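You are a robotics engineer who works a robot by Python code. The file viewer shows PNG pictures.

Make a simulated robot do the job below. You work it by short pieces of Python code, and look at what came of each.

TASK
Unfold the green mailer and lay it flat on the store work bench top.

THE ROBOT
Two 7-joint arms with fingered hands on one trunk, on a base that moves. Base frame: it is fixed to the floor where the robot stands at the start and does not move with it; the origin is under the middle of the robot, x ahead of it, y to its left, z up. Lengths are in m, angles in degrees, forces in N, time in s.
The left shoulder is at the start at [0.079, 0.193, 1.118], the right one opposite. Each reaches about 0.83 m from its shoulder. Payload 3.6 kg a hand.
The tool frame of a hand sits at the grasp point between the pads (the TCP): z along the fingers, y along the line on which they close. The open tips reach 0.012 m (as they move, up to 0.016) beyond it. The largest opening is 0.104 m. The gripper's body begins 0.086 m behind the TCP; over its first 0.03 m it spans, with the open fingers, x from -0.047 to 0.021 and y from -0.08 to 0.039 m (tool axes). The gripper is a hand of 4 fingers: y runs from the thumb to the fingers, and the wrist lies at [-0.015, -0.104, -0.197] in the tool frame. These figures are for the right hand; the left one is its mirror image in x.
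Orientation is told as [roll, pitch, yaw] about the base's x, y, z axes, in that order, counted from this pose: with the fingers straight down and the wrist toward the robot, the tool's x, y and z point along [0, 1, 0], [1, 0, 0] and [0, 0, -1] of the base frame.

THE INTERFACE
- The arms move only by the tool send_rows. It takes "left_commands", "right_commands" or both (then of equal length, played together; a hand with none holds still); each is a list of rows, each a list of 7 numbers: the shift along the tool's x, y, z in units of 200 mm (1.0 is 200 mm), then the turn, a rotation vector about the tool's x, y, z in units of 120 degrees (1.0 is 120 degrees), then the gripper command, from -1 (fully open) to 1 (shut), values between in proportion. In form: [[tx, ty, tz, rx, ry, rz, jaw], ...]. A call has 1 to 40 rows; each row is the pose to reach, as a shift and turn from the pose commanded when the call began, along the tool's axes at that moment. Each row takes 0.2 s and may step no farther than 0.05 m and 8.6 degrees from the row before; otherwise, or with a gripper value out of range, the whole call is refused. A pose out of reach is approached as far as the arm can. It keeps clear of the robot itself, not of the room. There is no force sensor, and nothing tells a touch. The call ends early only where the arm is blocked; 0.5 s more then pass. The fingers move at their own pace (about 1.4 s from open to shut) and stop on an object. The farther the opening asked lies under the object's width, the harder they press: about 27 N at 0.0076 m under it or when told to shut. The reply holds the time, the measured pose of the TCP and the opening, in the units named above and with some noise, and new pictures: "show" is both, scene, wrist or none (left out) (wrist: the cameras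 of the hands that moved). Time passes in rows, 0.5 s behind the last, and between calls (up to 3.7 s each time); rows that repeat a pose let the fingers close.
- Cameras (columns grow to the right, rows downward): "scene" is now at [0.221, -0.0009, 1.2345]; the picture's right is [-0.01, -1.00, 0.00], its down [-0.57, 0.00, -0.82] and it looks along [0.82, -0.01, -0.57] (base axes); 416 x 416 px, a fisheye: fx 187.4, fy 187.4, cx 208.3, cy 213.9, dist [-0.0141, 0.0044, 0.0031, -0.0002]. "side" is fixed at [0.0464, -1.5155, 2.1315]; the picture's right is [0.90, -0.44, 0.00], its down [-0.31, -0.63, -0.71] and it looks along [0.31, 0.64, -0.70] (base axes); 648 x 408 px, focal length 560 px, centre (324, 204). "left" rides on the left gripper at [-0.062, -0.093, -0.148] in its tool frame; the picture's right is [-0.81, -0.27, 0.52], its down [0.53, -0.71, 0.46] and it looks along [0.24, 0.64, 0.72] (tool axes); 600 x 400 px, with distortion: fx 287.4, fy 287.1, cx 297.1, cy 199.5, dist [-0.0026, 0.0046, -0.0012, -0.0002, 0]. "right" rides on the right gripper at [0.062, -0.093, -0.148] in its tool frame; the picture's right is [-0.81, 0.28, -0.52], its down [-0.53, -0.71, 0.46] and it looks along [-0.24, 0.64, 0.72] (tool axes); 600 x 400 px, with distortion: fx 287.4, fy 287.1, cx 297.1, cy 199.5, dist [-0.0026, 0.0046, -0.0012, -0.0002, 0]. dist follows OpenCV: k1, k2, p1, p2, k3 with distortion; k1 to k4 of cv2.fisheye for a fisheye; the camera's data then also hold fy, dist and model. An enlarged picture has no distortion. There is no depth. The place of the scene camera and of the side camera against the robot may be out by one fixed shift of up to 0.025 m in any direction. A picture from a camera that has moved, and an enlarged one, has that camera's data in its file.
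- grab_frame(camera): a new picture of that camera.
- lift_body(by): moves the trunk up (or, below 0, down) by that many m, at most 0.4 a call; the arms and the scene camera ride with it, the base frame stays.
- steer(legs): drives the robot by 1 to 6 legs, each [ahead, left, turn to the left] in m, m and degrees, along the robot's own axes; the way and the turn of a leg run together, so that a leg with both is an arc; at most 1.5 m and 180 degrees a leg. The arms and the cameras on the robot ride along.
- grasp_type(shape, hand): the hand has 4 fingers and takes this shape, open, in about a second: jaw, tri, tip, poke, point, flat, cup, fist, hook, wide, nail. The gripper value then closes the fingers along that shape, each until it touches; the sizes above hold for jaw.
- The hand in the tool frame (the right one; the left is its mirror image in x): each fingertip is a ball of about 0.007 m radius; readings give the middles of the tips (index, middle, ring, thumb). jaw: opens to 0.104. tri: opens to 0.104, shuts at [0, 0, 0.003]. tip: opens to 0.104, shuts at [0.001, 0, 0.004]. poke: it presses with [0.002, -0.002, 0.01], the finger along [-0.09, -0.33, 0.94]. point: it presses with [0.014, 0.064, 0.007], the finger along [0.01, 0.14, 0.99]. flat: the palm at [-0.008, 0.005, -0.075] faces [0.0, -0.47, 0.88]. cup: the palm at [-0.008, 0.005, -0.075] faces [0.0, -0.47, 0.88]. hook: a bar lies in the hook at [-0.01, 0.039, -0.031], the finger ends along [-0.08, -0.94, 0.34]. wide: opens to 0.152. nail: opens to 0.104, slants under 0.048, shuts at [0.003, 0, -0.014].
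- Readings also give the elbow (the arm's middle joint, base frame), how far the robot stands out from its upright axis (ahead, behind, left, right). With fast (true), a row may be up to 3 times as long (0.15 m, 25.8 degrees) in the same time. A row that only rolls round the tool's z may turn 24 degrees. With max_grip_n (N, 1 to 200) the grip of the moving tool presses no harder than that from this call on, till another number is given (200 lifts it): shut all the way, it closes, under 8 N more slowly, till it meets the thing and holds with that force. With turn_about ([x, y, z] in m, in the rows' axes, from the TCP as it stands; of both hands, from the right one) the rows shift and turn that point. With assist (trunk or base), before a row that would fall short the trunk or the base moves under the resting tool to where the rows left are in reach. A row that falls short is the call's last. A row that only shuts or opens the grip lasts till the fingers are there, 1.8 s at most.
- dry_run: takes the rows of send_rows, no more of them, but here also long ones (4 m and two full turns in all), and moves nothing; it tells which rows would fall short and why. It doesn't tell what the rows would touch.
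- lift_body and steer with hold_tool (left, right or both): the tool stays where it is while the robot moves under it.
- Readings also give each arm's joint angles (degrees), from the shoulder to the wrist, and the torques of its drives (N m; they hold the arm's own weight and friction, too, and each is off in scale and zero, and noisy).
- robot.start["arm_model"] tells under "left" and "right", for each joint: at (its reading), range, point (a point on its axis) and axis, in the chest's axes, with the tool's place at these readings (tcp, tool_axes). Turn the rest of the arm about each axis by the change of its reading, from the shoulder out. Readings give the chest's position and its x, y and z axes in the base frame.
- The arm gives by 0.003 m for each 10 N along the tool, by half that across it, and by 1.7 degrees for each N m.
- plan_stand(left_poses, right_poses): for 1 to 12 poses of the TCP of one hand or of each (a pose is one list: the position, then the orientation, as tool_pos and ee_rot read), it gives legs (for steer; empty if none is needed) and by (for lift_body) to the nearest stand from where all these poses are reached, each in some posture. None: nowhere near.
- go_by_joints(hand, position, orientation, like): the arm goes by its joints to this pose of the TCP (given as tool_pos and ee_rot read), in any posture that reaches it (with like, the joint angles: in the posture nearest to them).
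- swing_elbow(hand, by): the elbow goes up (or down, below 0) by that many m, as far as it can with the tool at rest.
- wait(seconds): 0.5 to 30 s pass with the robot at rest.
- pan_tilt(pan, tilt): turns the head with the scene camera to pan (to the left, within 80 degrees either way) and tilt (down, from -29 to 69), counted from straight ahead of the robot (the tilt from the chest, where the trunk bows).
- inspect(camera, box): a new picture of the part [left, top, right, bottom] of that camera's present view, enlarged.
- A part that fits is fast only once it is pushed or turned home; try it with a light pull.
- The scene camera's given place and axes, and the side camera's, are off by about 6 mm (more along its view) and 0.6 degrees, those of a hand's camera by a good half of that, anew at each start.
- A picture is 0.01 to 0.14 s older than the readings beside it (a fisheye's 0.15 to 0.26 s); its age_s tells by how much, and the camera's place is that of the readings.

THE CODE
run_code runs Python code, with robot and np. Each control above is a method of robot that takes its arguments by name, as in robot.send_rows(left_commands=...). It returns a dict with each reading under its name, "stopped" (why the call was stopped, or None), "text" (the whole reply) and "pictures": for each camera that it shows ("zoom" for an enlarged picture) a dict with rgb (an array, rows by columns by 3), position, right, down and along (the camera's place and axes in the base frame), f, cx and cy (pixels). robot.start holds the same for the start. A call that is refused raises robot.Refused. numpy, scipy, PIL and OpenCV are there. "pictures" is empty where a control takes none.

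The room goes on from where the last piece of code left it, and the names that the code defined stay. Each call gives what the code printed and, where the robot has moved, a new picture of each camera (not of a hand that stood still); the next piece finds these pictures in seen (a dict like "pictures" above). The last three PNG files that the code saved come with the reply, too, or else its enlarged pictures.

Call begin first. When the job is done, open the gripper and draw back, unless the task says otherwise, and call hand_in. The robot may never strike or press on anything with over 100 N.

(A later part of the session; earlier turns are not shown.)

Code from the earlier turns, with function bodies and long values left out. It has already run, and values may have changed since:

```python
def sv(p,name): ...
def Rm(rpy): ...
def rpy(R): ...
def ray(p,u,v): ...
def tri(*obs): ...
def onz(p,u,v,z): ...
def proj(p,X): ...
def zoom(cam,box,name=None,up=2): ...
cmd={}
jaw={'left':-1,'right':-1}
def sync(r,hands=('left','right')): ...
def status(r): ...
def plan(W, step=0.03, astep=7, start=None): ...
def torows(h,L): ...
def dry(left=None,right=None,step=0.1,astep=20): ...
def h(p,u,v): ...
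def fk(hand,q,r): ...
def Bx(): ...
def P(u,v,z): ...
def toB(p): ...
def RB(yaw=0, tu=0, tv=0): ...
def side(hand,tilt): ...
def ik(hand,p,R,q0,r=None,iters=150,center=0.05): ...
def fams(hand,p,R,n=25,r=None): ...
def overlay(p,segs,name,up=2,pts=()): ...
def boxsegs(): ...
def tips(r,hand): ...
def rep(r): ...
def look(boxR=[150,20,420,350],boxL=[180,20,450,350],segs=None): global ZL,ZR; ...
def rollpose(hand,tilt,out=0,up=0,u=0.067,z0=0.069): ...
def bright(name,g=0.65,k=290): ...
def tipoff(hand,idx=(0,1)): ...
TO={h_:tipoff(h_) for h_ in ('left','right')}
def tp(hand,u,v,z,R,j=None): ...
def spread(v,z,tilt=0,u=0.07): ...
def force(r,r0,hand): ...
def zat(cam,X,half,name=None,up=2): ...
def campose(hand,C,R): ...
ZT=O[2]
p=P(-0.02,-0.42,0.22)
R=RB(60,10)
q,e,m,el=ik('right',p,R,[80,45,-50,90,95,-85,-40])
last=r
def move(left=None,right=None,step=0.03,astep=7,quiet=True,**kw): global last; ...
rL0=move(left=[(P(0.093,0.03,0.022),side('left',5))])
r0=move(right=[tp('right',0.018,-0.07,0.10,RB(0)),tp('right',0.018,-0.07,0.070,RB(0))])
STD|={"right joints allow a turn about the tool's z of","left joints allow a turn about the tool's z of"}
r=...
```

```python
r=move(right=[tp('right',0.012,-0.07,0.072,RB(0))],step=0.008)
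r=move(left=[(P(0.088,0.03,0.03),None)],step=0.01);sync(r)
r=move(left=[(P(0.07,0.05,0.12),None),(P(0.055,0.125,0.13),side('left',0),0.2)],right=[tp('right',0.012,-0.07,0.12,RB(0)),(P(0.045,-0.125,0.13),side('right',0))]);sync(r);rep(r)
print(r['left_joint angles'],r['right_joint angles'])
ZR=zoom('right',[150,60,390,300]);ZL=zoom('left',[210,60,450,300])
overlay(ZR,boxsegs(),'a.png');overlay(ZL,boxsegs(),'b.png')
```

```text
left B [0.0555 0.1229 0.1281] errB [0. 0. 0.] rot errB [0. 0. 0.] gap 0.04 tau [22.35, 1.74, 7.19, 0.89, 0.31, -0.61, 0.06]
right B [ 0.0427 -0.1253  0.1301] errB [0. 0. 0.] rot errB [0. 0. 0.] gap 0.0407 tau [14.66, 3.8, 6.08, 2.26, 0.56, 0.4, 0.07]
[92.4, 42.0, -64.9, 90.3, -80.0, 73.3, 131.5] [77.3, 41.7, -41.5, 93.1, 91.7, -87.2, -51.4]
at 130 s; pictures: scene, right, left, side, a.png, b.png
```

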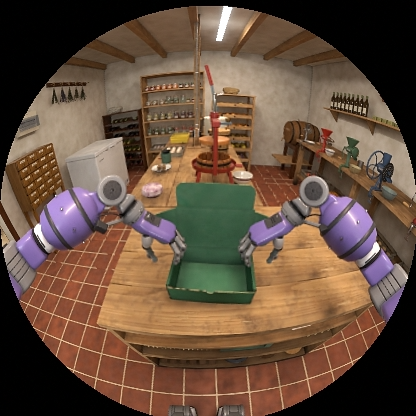

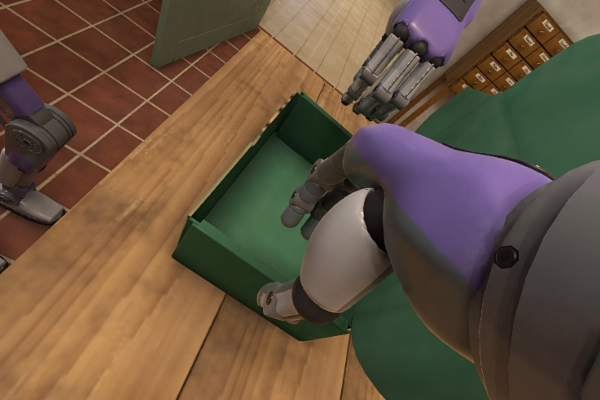

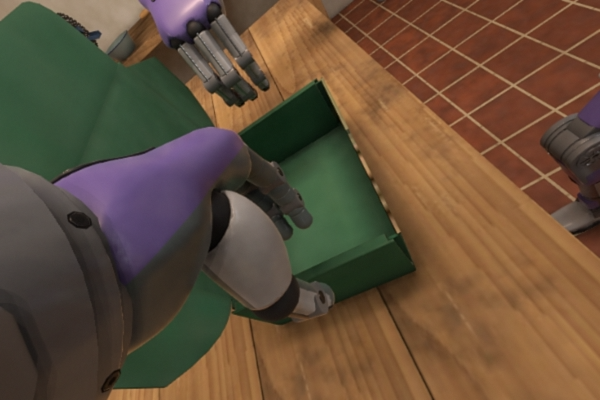

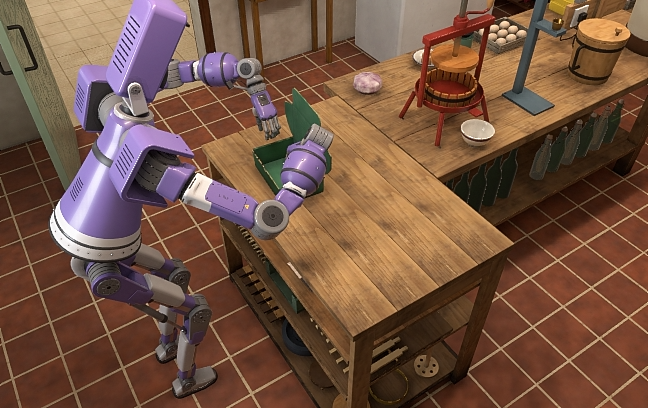

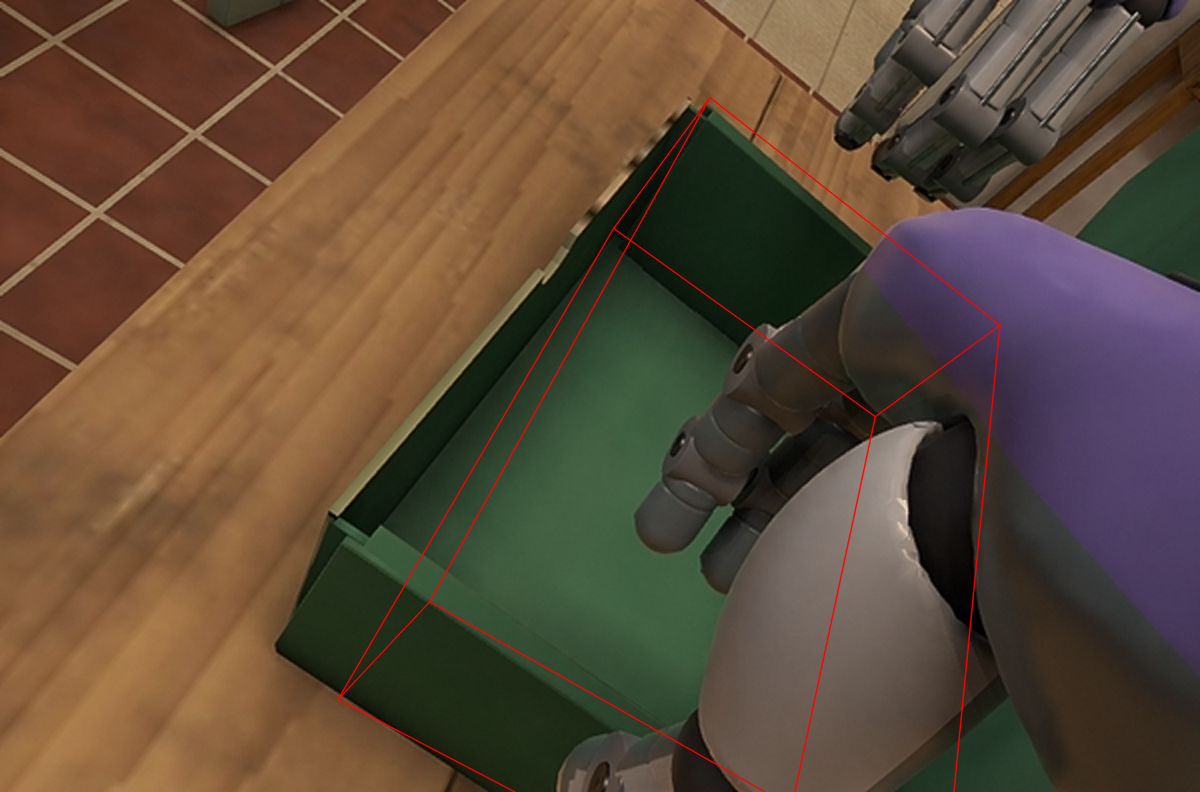

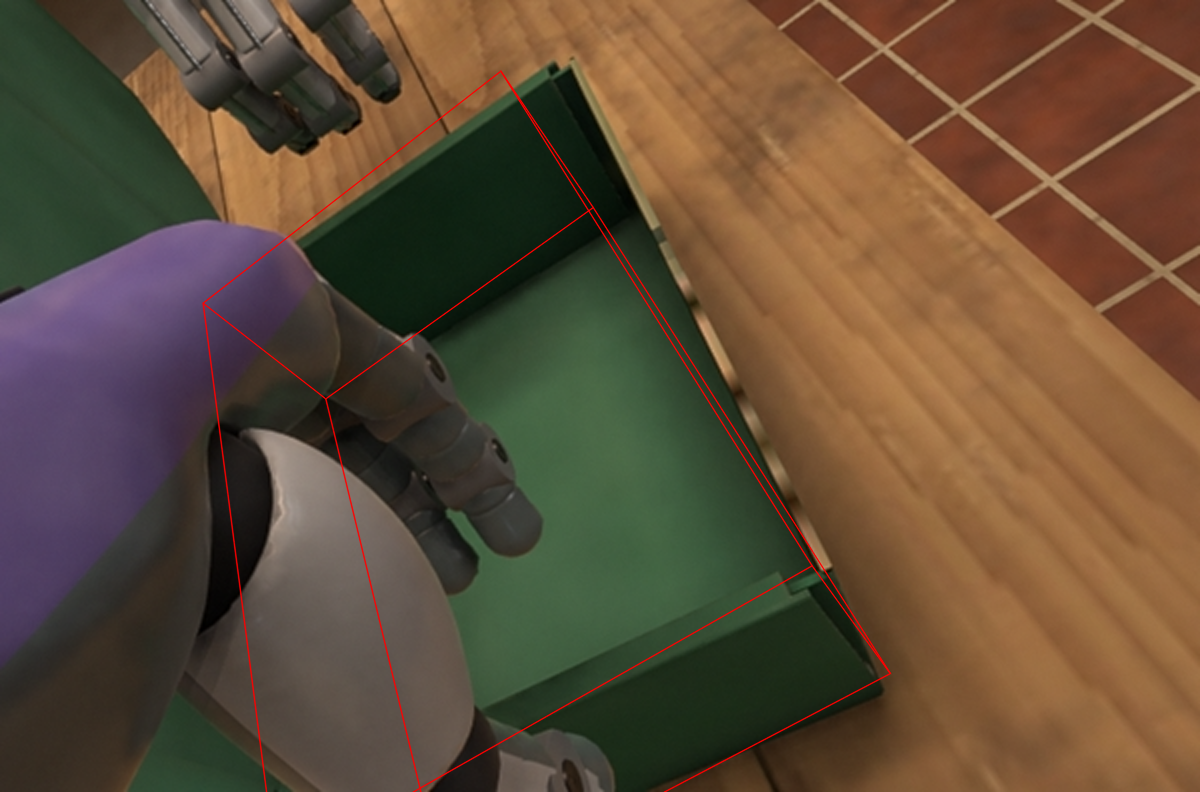

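```python
a=tri(h(ZR,345,540),h(ZL,552,63));b=tri(h(ZR,706,104),h(ZL,808,590));print(toB(a[0]),a[1],toB(b[0]),b[1])
print(toB(onz(ZR,277/2,651/2,0.816)),toB(onz(ZL,882/2,693/2,0.816)))
mid=(a[0]+b[0])/2;d=b[0]-a[0];yaw=np.degrees(np.arctan2(-d[0],d[1]));print(mid,yaw)
O_des=P(0,0,0).copy();YAW_des=6.8
O=np.array([mid[0],mid[1],ZT]);YAW=yaw
r=move(left=[(P(0.067,0.1145,0.11),side('left',0)),(P(0.067,0.1145,0.066),side('left',0))],right=[(P(0.067,-0.1145,0.11),side('right',0)),(P(0.067,-0.1145,0.066),side('right',0))]);rep(r)
r=move(left=[(None,None,1)],right=[(None,None,1)],max_grip_n=8);r=robot.wait(seconds=1);print(tips(r,'left'),tips(r,'right'))
O=O_des;YAW=YAW_des
r=move(left=[(P(0.067,0.1145,0.066),side('left',0))],right=[(P(0.067,-0.1145,0.066),side('right',0))],step=0.004,astep=1);rep(r)
r=move(left=[(None,None,0.2)],right=[(None,None,0.2)])
r=move(left=[(P(0.06,0.12,0.13),None)],right=[(P(0.06,-0.12,0.13),None)])
r=robot.grasp_type(shape='tri',hand='right');jaw['right']=-1;sync(r);r=move(right=[(None,None,0.4)]);print(r['right_fingertips'],r['right_finger_gap'])
ZR=zoom('right',[150,60,390,300]);ZL=zoom('left',[210,60,450,300])
overlay(ZR,boxsegs(),'a.png');overlay(ZL,boxsegs(),'b.png')
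```

```text
[-0.0198 -0.1136  0.0727] [0.0024, 0.0024] [0.0022 0.1226 0.0753] [0.0013, 0.0013]
[-0.0209 -0.1145 -0.0045] [ 0.0048  0.1225 -0.0045]
[ 0.48975 -0.1321   0.8945 ] 1.4731333792717691
left B [0.0678 0.1153 0.0652] errB [ 0.8  0.8 -0.8] rot errB [-0.2  0.2 -0.1] gap 0.04 tau [23.24, 1.58, 6.54, 1.2, 0.37, -0.44, 0.01]
right B [ 0.0662 -0.1143  0.0681] errB [-0.8  0.2  2.1] rot errB [-0.2  0.3 -0.3] gap 0.0407 tau [14.27, 4.23, 6.01, 3.05, 0.52, 0.33, 0.02]
[[0.0616 0.1073 0.0604]
 [0.0783 0.1064 0.062 ]
 [0.0956 0.1069 0.0642]
 [0.0674 0.1272 0.0623]] [[ 0.0594 -0.104   0.0645]
 [ 0.0779 -0.1035  0.0644]
 [ 0.0937 -0.1027  0.0687]
 [ 0.0657 -0.1239  0.0658]]
left B [0.0672 0.1143 0.0676] errB [ 0.2 -0.2  1.6] rot errB [ 0.1 -0.1  0.1] gap 0.0041 tau [22.6, 4.73, 7.18, 0.61, -0.01, -0.13, 0.13]
right B [ 0.0654 -0.1139  0.0675] errB [-1.6  0.6  1.5] rot errB [-0.1  0.2 -0.1] gap 0.007 tau [15.0, 4.85, 5.27, 1.19, -0.38, -0.19, 0.01]
[[0.0091, 0.0229, 0.0041], [-0.0079, 0.0226, 0.0044], [-0.0244, -0.0076, -0.0552], [0.0, -0.0237, 0.0031]] 0.0317
at 142 s; pictures: scene, right, left, side, a.png, b.png
```

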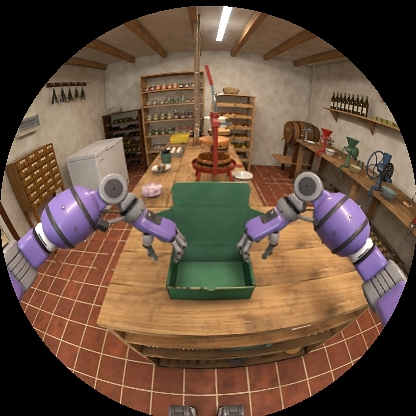

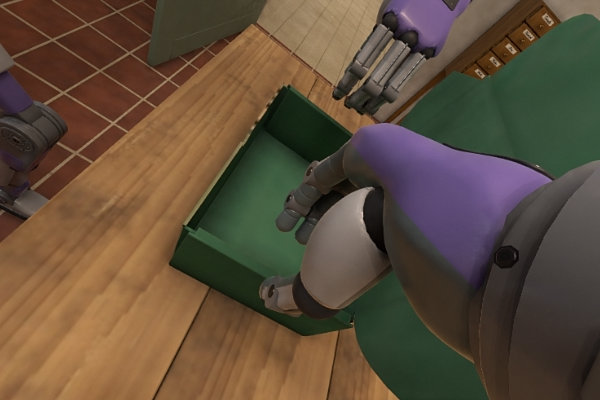

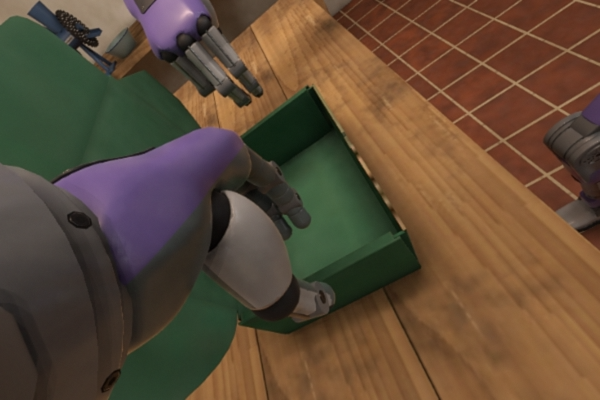

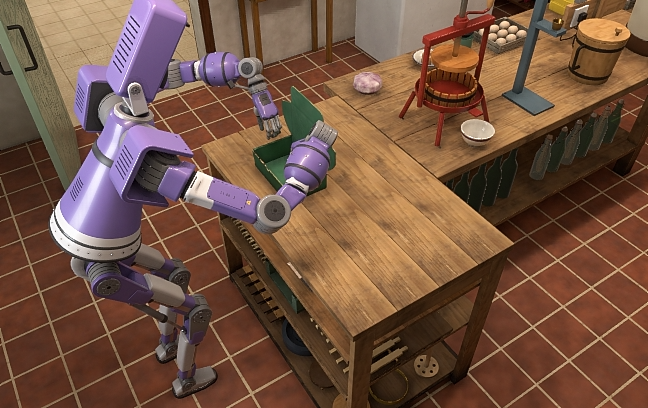

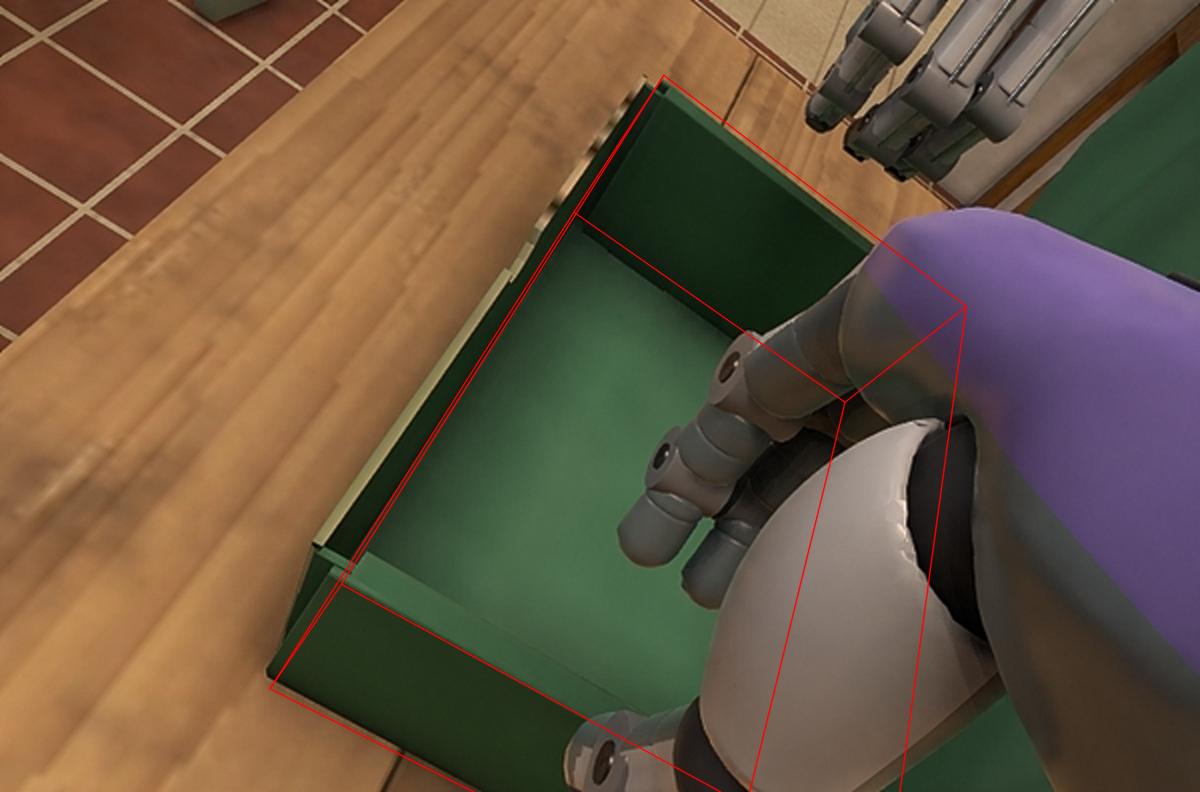

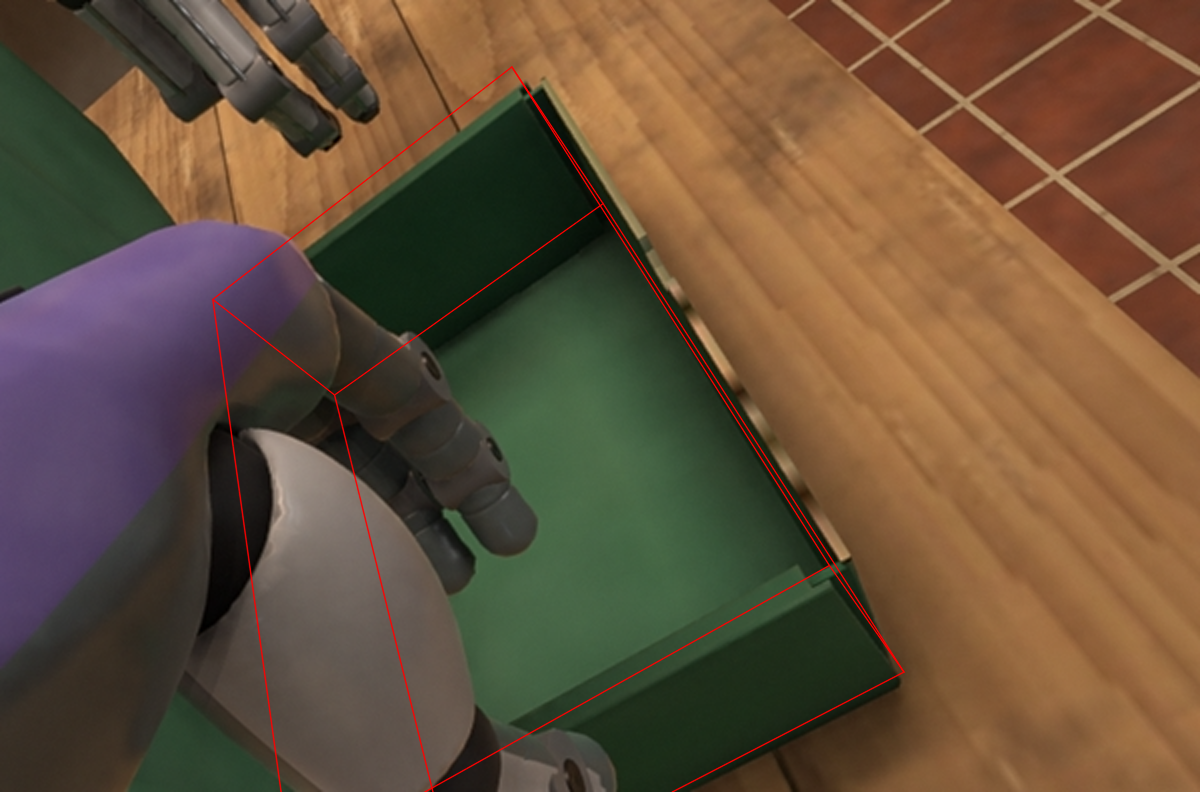

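```python
r=move(left=[(P(0.075,0.0,0.12),side('left',5),1)]);rL0=move(left=[(P(0.075,0.0,0.022),None)]);sync(rL0)
r=move(left=[(P(0.075,0.003,0.003),None)],step=0.005);print('L',force(r,rL0,'left'))
def roll2(tilt,out=0,up=0,u=0.077,t0=-8,z0=0.0755,vw=-0.1135):
    R00=side('right',t0);p0=P(u,vw-out,z0+up)-R00@np.array([0,0,0.0037])
    piv=P(u,vw-0.005-out,z0+up);R=side('right',tilt);dR=R@R00.T
    return (piv+dR@(p0-piv),R)
r=move(right=[roll2(-8,up=0.03)]);r0=move(right=[roll2(-8)]);rep(r0);print(tips(r0,'right'))
r=move(right=[(None,None,1)],max_grip_n=200);r=robot.wait(seconds=0.6);print(force(r,r0,'right'),tips(r,'right')[[0,1,3],1:].ravel(),r['right_finger_gap'])
for t in (2,12):
    r=move(right=[roll2(t)],astep=2);print(t,force(r,r0,'right'),tips(r,'right')[[0,1,3],1:].ravel(),r['right_finger_gap']);rep(r)
ZL=zoom('left',[190,0,410,190],'a.png');bright('a.png')
ZR=zoom('right',[160,150,340,290],'b.png');bright('b.png')
Z=zoom('scene',[200,245,270,310],'c.png',2)
```

```text
L [  1.3  -3.2 -21.4]
left B [0.0751 0.0023 0.0136] errB [ 0.1 -0.7 10.6] rot errB [-0.5 -0.4  0.1] gap 0.0 tau [13.06, 2.45, 0.06, -2.32, -1.14, -0.17, -0.27]
right B [ 0.0772 -0.1114  0.0792] errB [0.2 1.6 0. ] rot errB [0.3 0.2 0.2] gap 0.0317 tau [16.15, 1.88, 5.61, 2.66, 0.42, 0.25, 0.07]
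[[ 0.068  -0.0893  0.0721]
 [ 0.0855 -0.0891  0.0724]
 [ 0.1018 -0.1115  0.1348]
 [ 0.0773 -0.1353  0.0793]]
[-0.  -3.   1.2] [-0.1054  0.0738 -0.106   0.0752 -0.1245  0.0769] 0.0035
2 [-4.3 -2.5  4.1] [-0.1041  0.0759 -0.1049  0.0761 -0.124   0.0771] 0.0036
left B [0.0752 0.0023 0.0135] errB [ 0.2 -0.7 10.5] rot errB [-0.5 -0.3  0.1] gap 0.0 tau [13.69, 2.86, 0.03, -1.73, -1.21, -0.13, -0.18]
right B [ 0.0792 -0.1139  0.0797] errB [ 2.2 -0.2 -0.4] rot errB [ 0.3 -0.2 -0. ] gap 0.0036 tau [15.74, 4.13, 6.3, 3.38, 1.01, -0.58, 0.21]
12 [-3.9 -2.   5.2] [-0.1052  0.0777 -0.106   0.0777 -0.1239  0.0764] 0.0037
left B [0.0752 0.0022 0.0135] errB [ 0.2 -0.8 10.5] rot errB [-0.5 -0.3  0.1] gap 0.0 tau [13.95, 2.88, 0.02, -2.02, -1.2, -0.17, -0.21]
right B [ 0.079  -0.1154  0.0798] errB [ 2.  -0.9 -1. ] rot errB [-0.1 -0.1  0.1] gap 0.0037 tau [16.6, 3.79, 6.53, 3.48, 1.36, -0.44, 0.11]
at 153 s; pictures: scene, right, left, side, a.png, b.png, c.png
```

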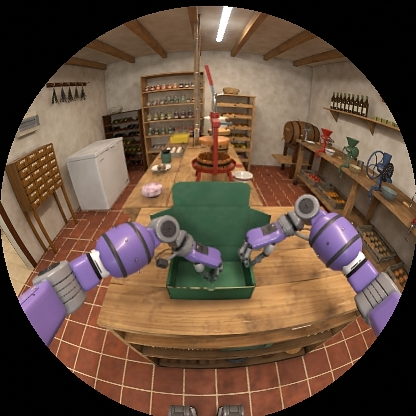

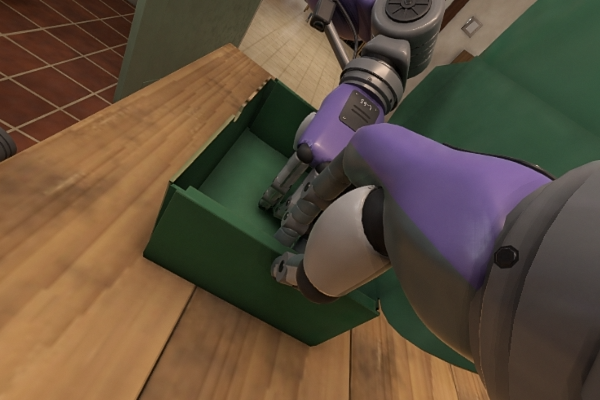

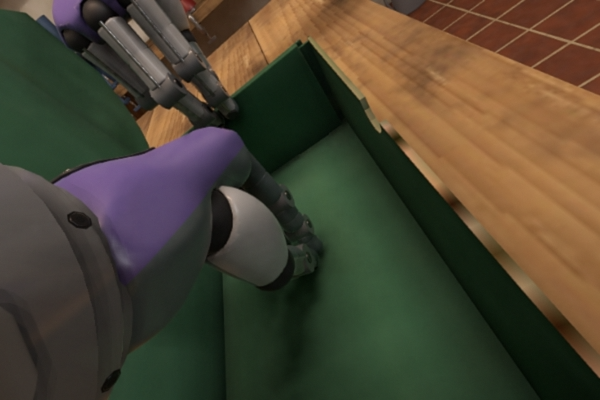

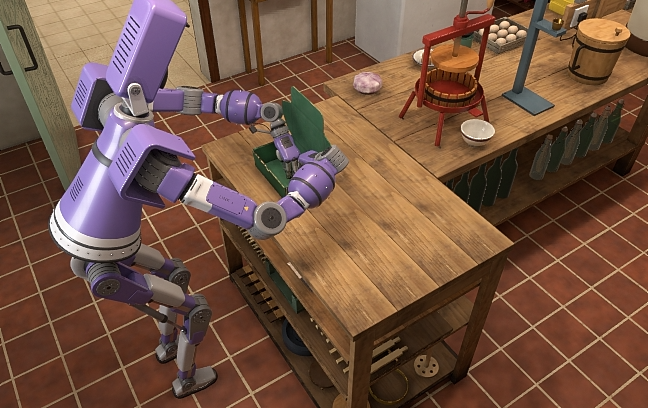

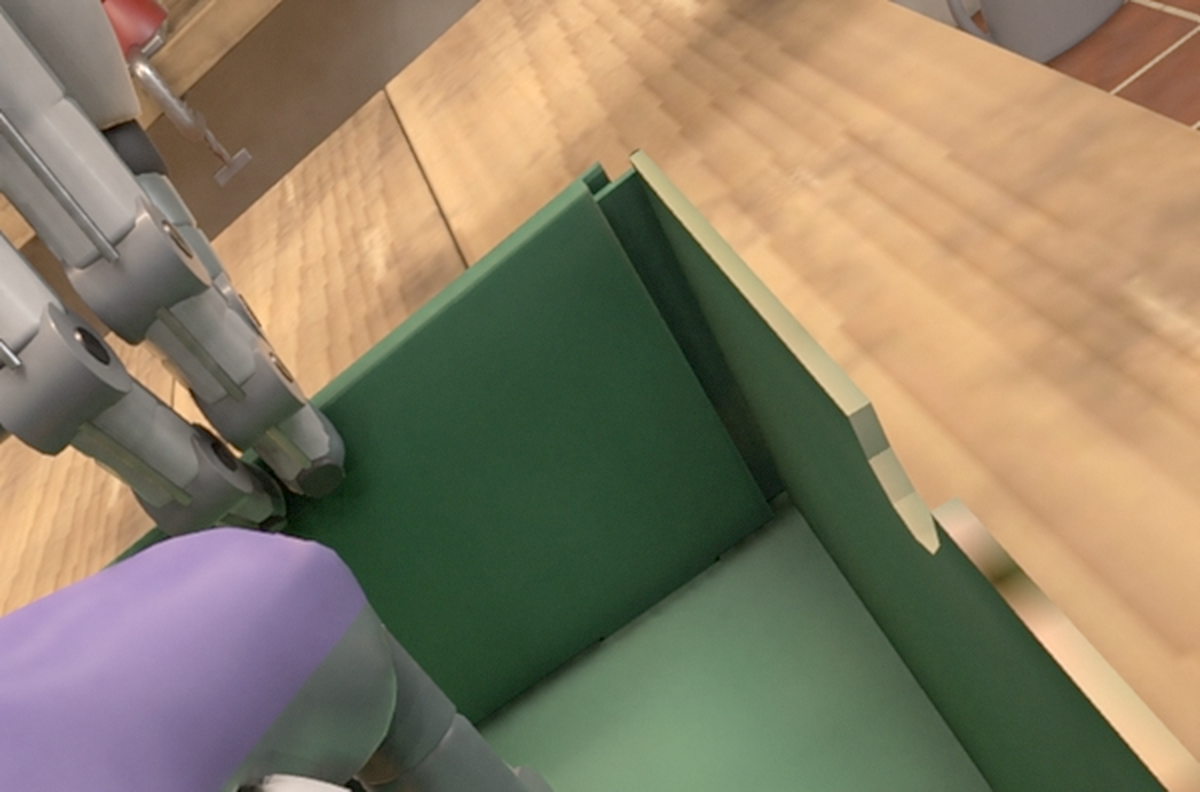

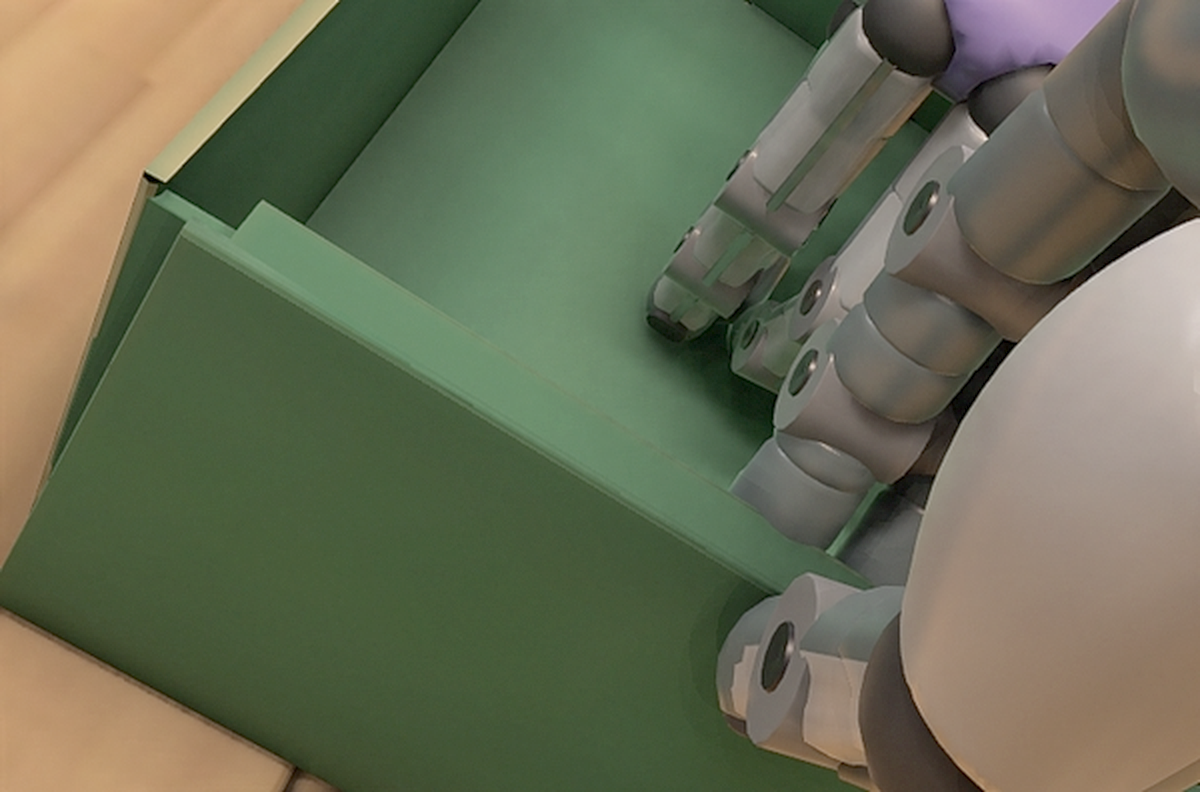

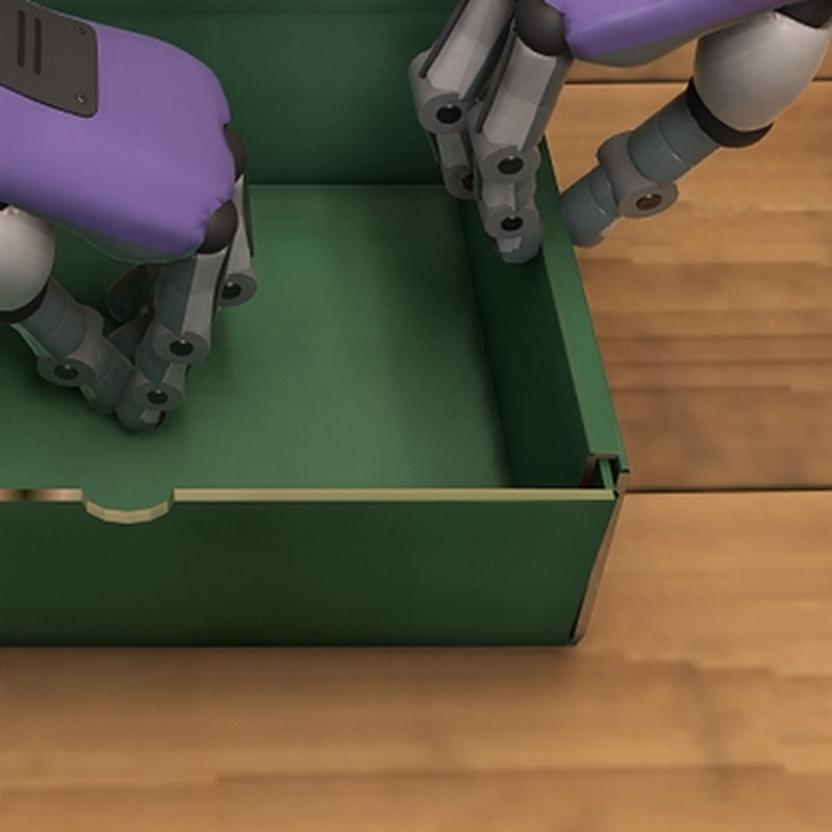

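```python
for t,up in ((22,0.0),(32,-0.001),(42,-0.002)):
    r=move(right=[roll2(t,up=up)],astep=2);print(t,force(r,r0,'right'),tips(r,'right')[[0,1,3],1:].ravel(),r['right_finger_gap']);rep(r)
    if t==32: ZL=zoom('left',[190,0,410,190],'c.png');bright('c.png')
ZL=zoom('left',[190,0,410,190],'a.png');bright('a.png')
ZR=zoom('right',[160,150,340,290],'b.png');bright('b.png')
```

```text
22 [-4.2 -1.   3.8] [-0.1057  0.0802 -0.1054  0.0792 -0.1239  0.0758] 0.0028
left B [0.0751 0.0021 0.0135] errB [ 0.1 -0.9 10.5] rot errB [-0.5 -0.3  0.1] gap 0.0 tau [14.26, 3.22, 0.12, -1.69, -1.22, -0.12, -0.17]
right B [ 0.0773 -0.1162  0.0806] errB [ 0.3 -0.6 -0.8] rot errB [-0.3 -0.1 -0. ] gap 0.0028 tau [15.85, 3.95, 5.56, 3.58, 1.47, -0.5, 0.06]
32 [ 0.9  0.5 -1.8] [-0.111   0.0836 -0.1097  0.084  -0.1218  0.0778] 0.0028
left B [0.0752 0.0022 0.0135] errB [ 0.2 -0.8 10.5] rot errB [-0.5 -0.4  0.1] gap 0.0 tau [13.47, 2.36, -0.21, -1.69, -1.03, 0.33, -0.14]
right B [ 0.0755 -0.1169  0.0832] errB [-1.5 -0.3  2.3] rot errB [ 0.2 -0.2 -0.1] gap 0.0028 tau [15.42, 3.99, 4.06, 2.55, 0.35, 0.51, -0.07]
42 [-4.9  4.1  0.6] [-0.1135  0.0842 -0.1116  0.0849 -0.122   0.0787] 0.0029
left B [0.0752 0.0021 0.0135] errB [ 0.2 -0.9 10.5] rot errB [-0.5 -0.3  0.1] gap 0.0 tau [13.91, 2.4, -0.13, -1.85, -1.09, -0.07, -0.21]
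right B [ 0.0765 -0.1191  0.083 ] errB [-0.5 -1.3  2.9] rot errB [ 0.3 -0.  -0.4] gap 0.0029 tau [14.44, 2.52, 2.6, 4.48, 1.17, -0.64, 0.27]
at 157 s; pictures: scene, right, side, c.png, a.png, b.png
```

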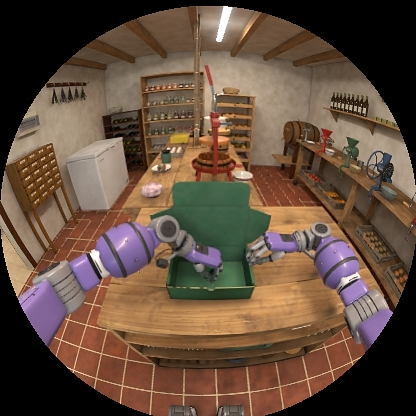

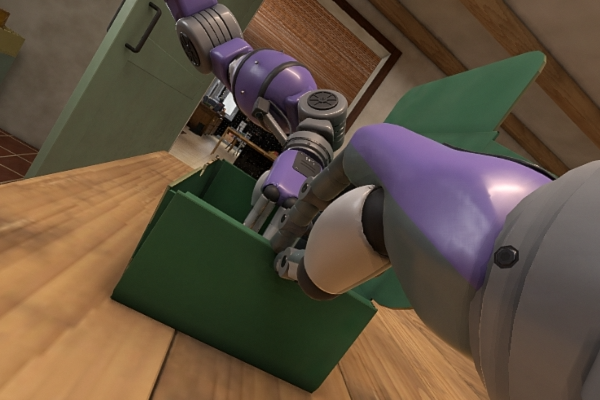

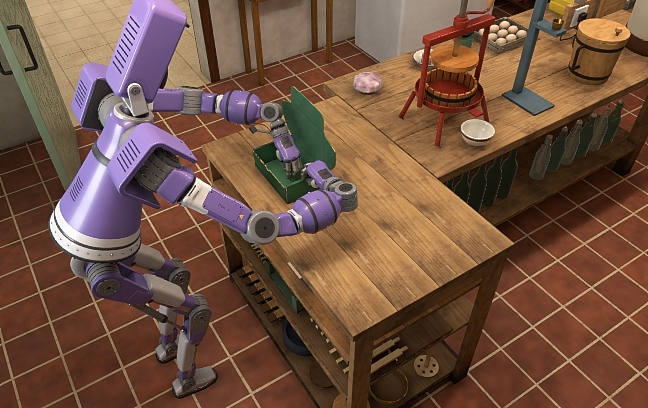

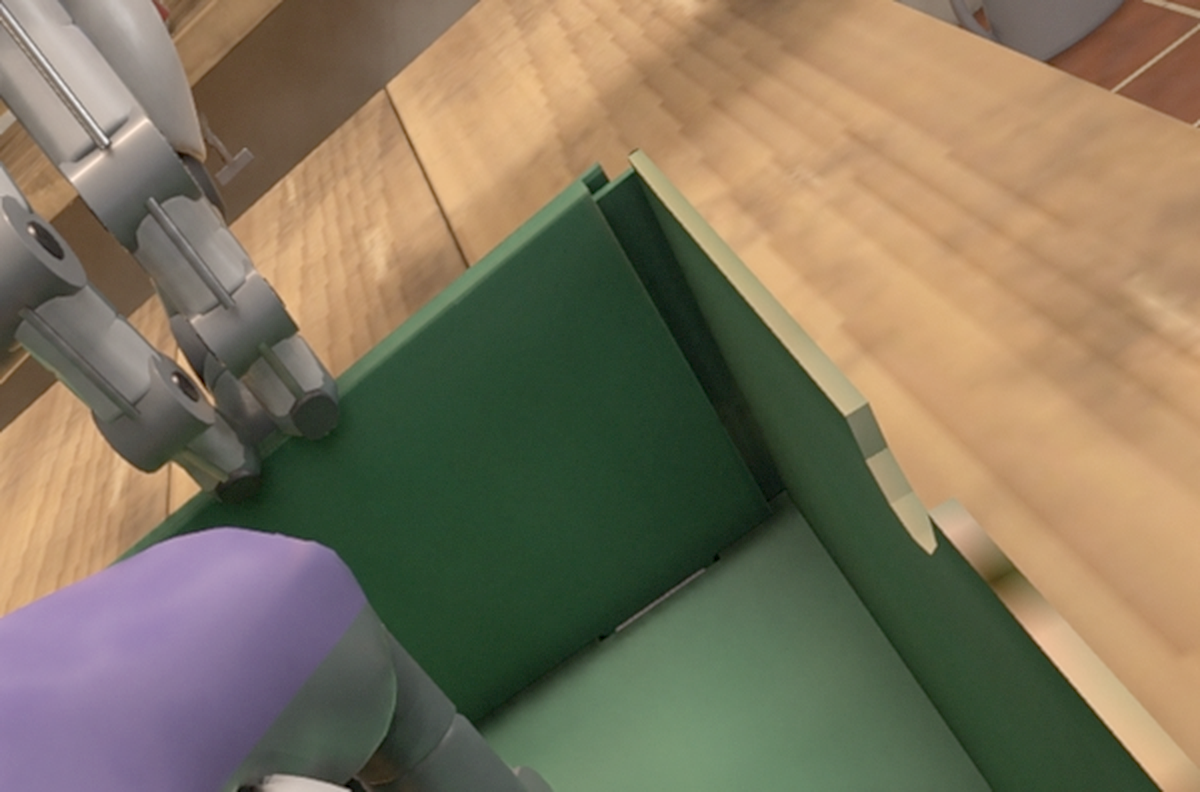

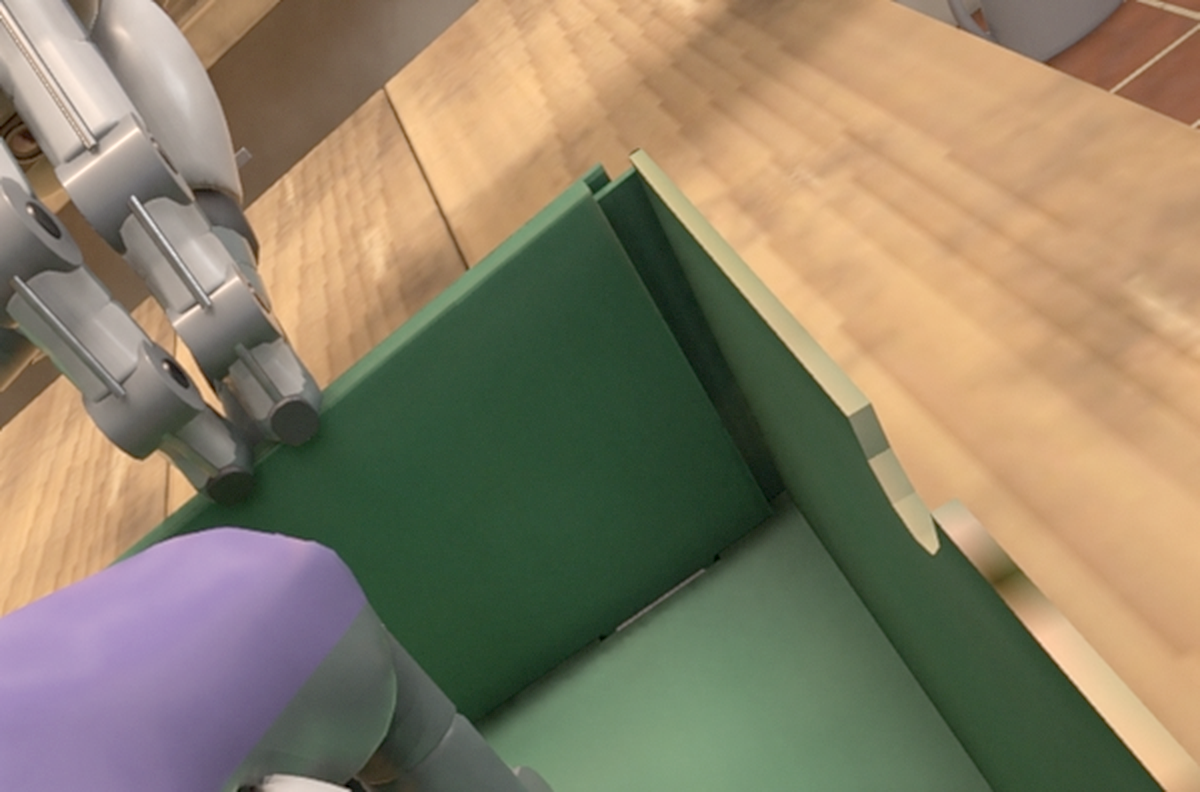

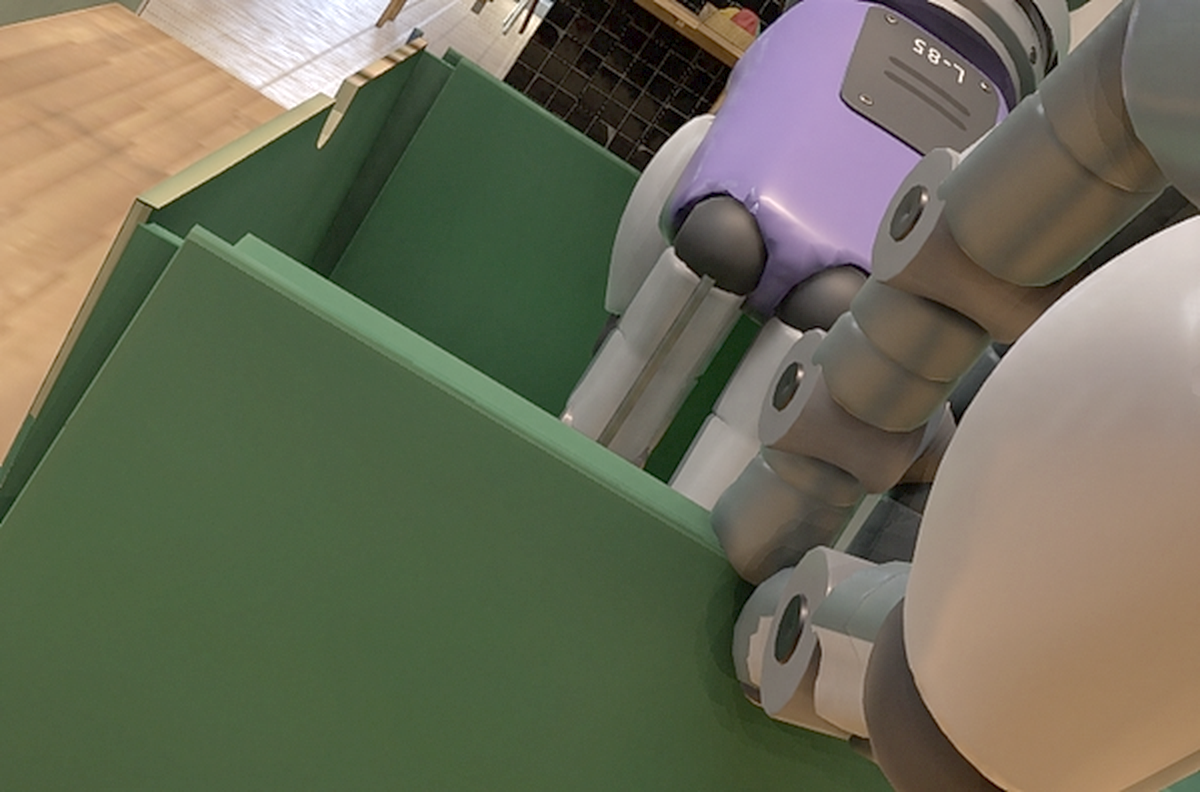

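```python
r=move(right=[(None,None,0.4)]);r=move(right=[(P(0.07,-0.125,0.125),side('right',10))],left=[(P(0.075,0.0,0.03),None)]);sync(r)
r=move(left=[(P(0.07,0.03,0.12),None),(P(0.03,0.20,0.13),side('left',15))],right=[(P(0.04,-0.10,0.15),RB(45)),(P(0.04,-0.03,0.15),RB(10))])
r=robot.grasp_type(shape='wide',hand='right');jaw['right']=-1;sync(r);last=r;print(r['right_fingertips'],r['right_finger_gap'])
r=move(right=[(None,None,-0.35)]);print(r['right_fingertips'],r['right_finger_gap'])
r=move(right=[(P(0.068,-0.0,0.12),RB(0))]);rep(r);print(tips(r,'right'),r['right_joint angles'])
```

```text
[[0.006, 0.0802, -0.0117], [-0.0108, 0.0799, -0.0101], [-0.0282, 0.0789, -0.0126], [-0.0015, -0.0821, -0.0123]] 0.1475
[[0.0062, 0.0571, 0.0032], [-0.0106, 0.0577, 0.0044], [-0.028, 0.0591, -0.0001], [0.0006, -0.0588, 0.0015]] 0.1046
left B [0.0318 0.1992 0.1297] errB [ 0.   0.  -0.1] rot errB [-0.   0.1  0.1] gap 0.0 tau [19.09, 5.27, 7.43, 1.24, 0.51, -0.47, 0.05]
right B [ 0.072  -0.0013  0.1204] errB [ 4.  -1.3  0.4] rot errB [-0.   0.1 -0. ] gap 0.104 tau [15.54, -0.55, 6.07, 2.96, -0.42, 0.24, 0.01]
[[ 0.1291  0.0049  0.1171]
 [ 0.1297 -0.0119  0.1159]
 [ 0.1311 -0.0293  0.1204]
 [ 0.0132 -0.0007  0.119 ]] [77.5, 20.8, -55.7, 109.6, 24.5, -99.9, 59.1]
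at 168 s; pictures: scene, right, left, side
```

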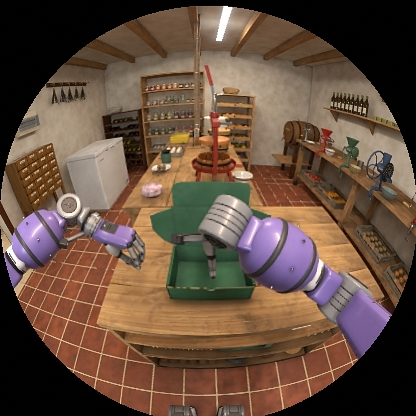

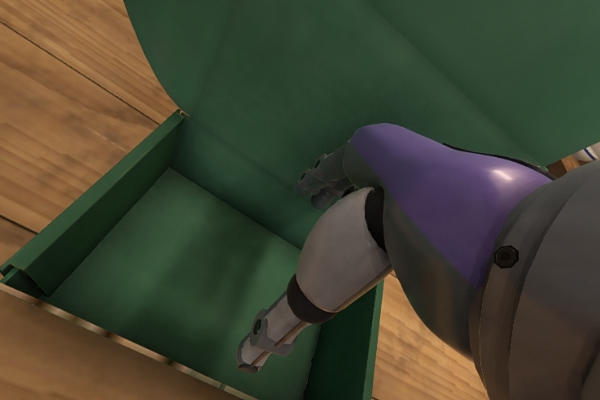

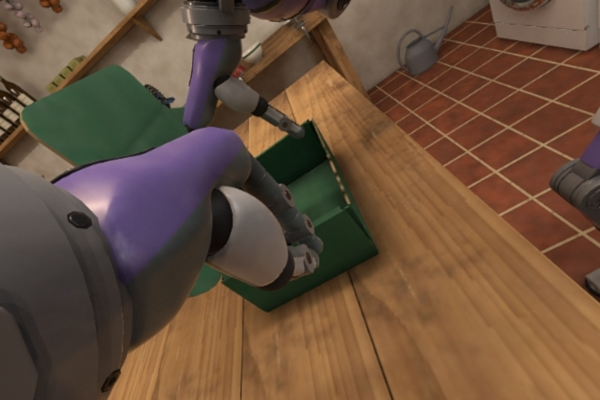

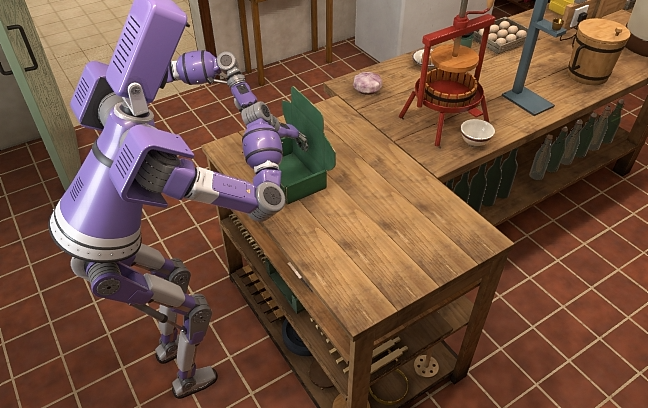

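```python
sync(last)
r0=move(right=[(P(0.075,-0.028,0.11),RB(0)),(P(0.075,-0.028,0.054),RB(0))],left=[(P(0.04,0.17,0.14),side('left',5)),(None,None)]);rep(r0)
for j in (-0.7,-0.85,-1):
    r=move(right=[(None,None,j)]);r=robot.wait(seconds=0.5);print(j,r['right_finger_gap'],force(r,r0,'right'),tips(r,'right')[:,[0,2]].ravel())
ZL=zoom('left',[220,60,420,260],'a.png');bright('a.png')
ZR=zoom('right',[0,0,260,260],'b.png');bright('b.png')
```

```text
left B [0.0398 0.1698 0.141 ] errB [-0.2 -0.2  1. ] rot errB [-0.  -0.1 -0.3] gap 0.0 tau [19.91, 4.26, 7.39, 1.04, 0.42, -0.64, 0.03]
right B [ 0.0724 -0.0285  0.0554] errB [-2.6 -0.5  1.4] rot errB [0.  0.1 0. ] gap 0.104 tau [13.84, 0.28, 5.21, 3.18, -0.61, 0.33, 0.07]
-0.7 0.1285 [-0.1 -0.1  0.3] [0.1437 0.06   0.1419 0.0583 0.1438 0.063  0.0023 0.0596]
-0.85 0.1339 [-0.4 -0.1  1.6] [0.1452 0.0634 0.1463 0.0608 0.1503 0.0674 0.0039 0.0601]
-1 0.1476 [-0.9 -0.3  2.6] [0.1526 0.0677 0.1516 0.0667 0.1542 0.0712 0.0073 0.06  ]
at 175 s; pictures: scene, right, left, side, a.png, b.png
```

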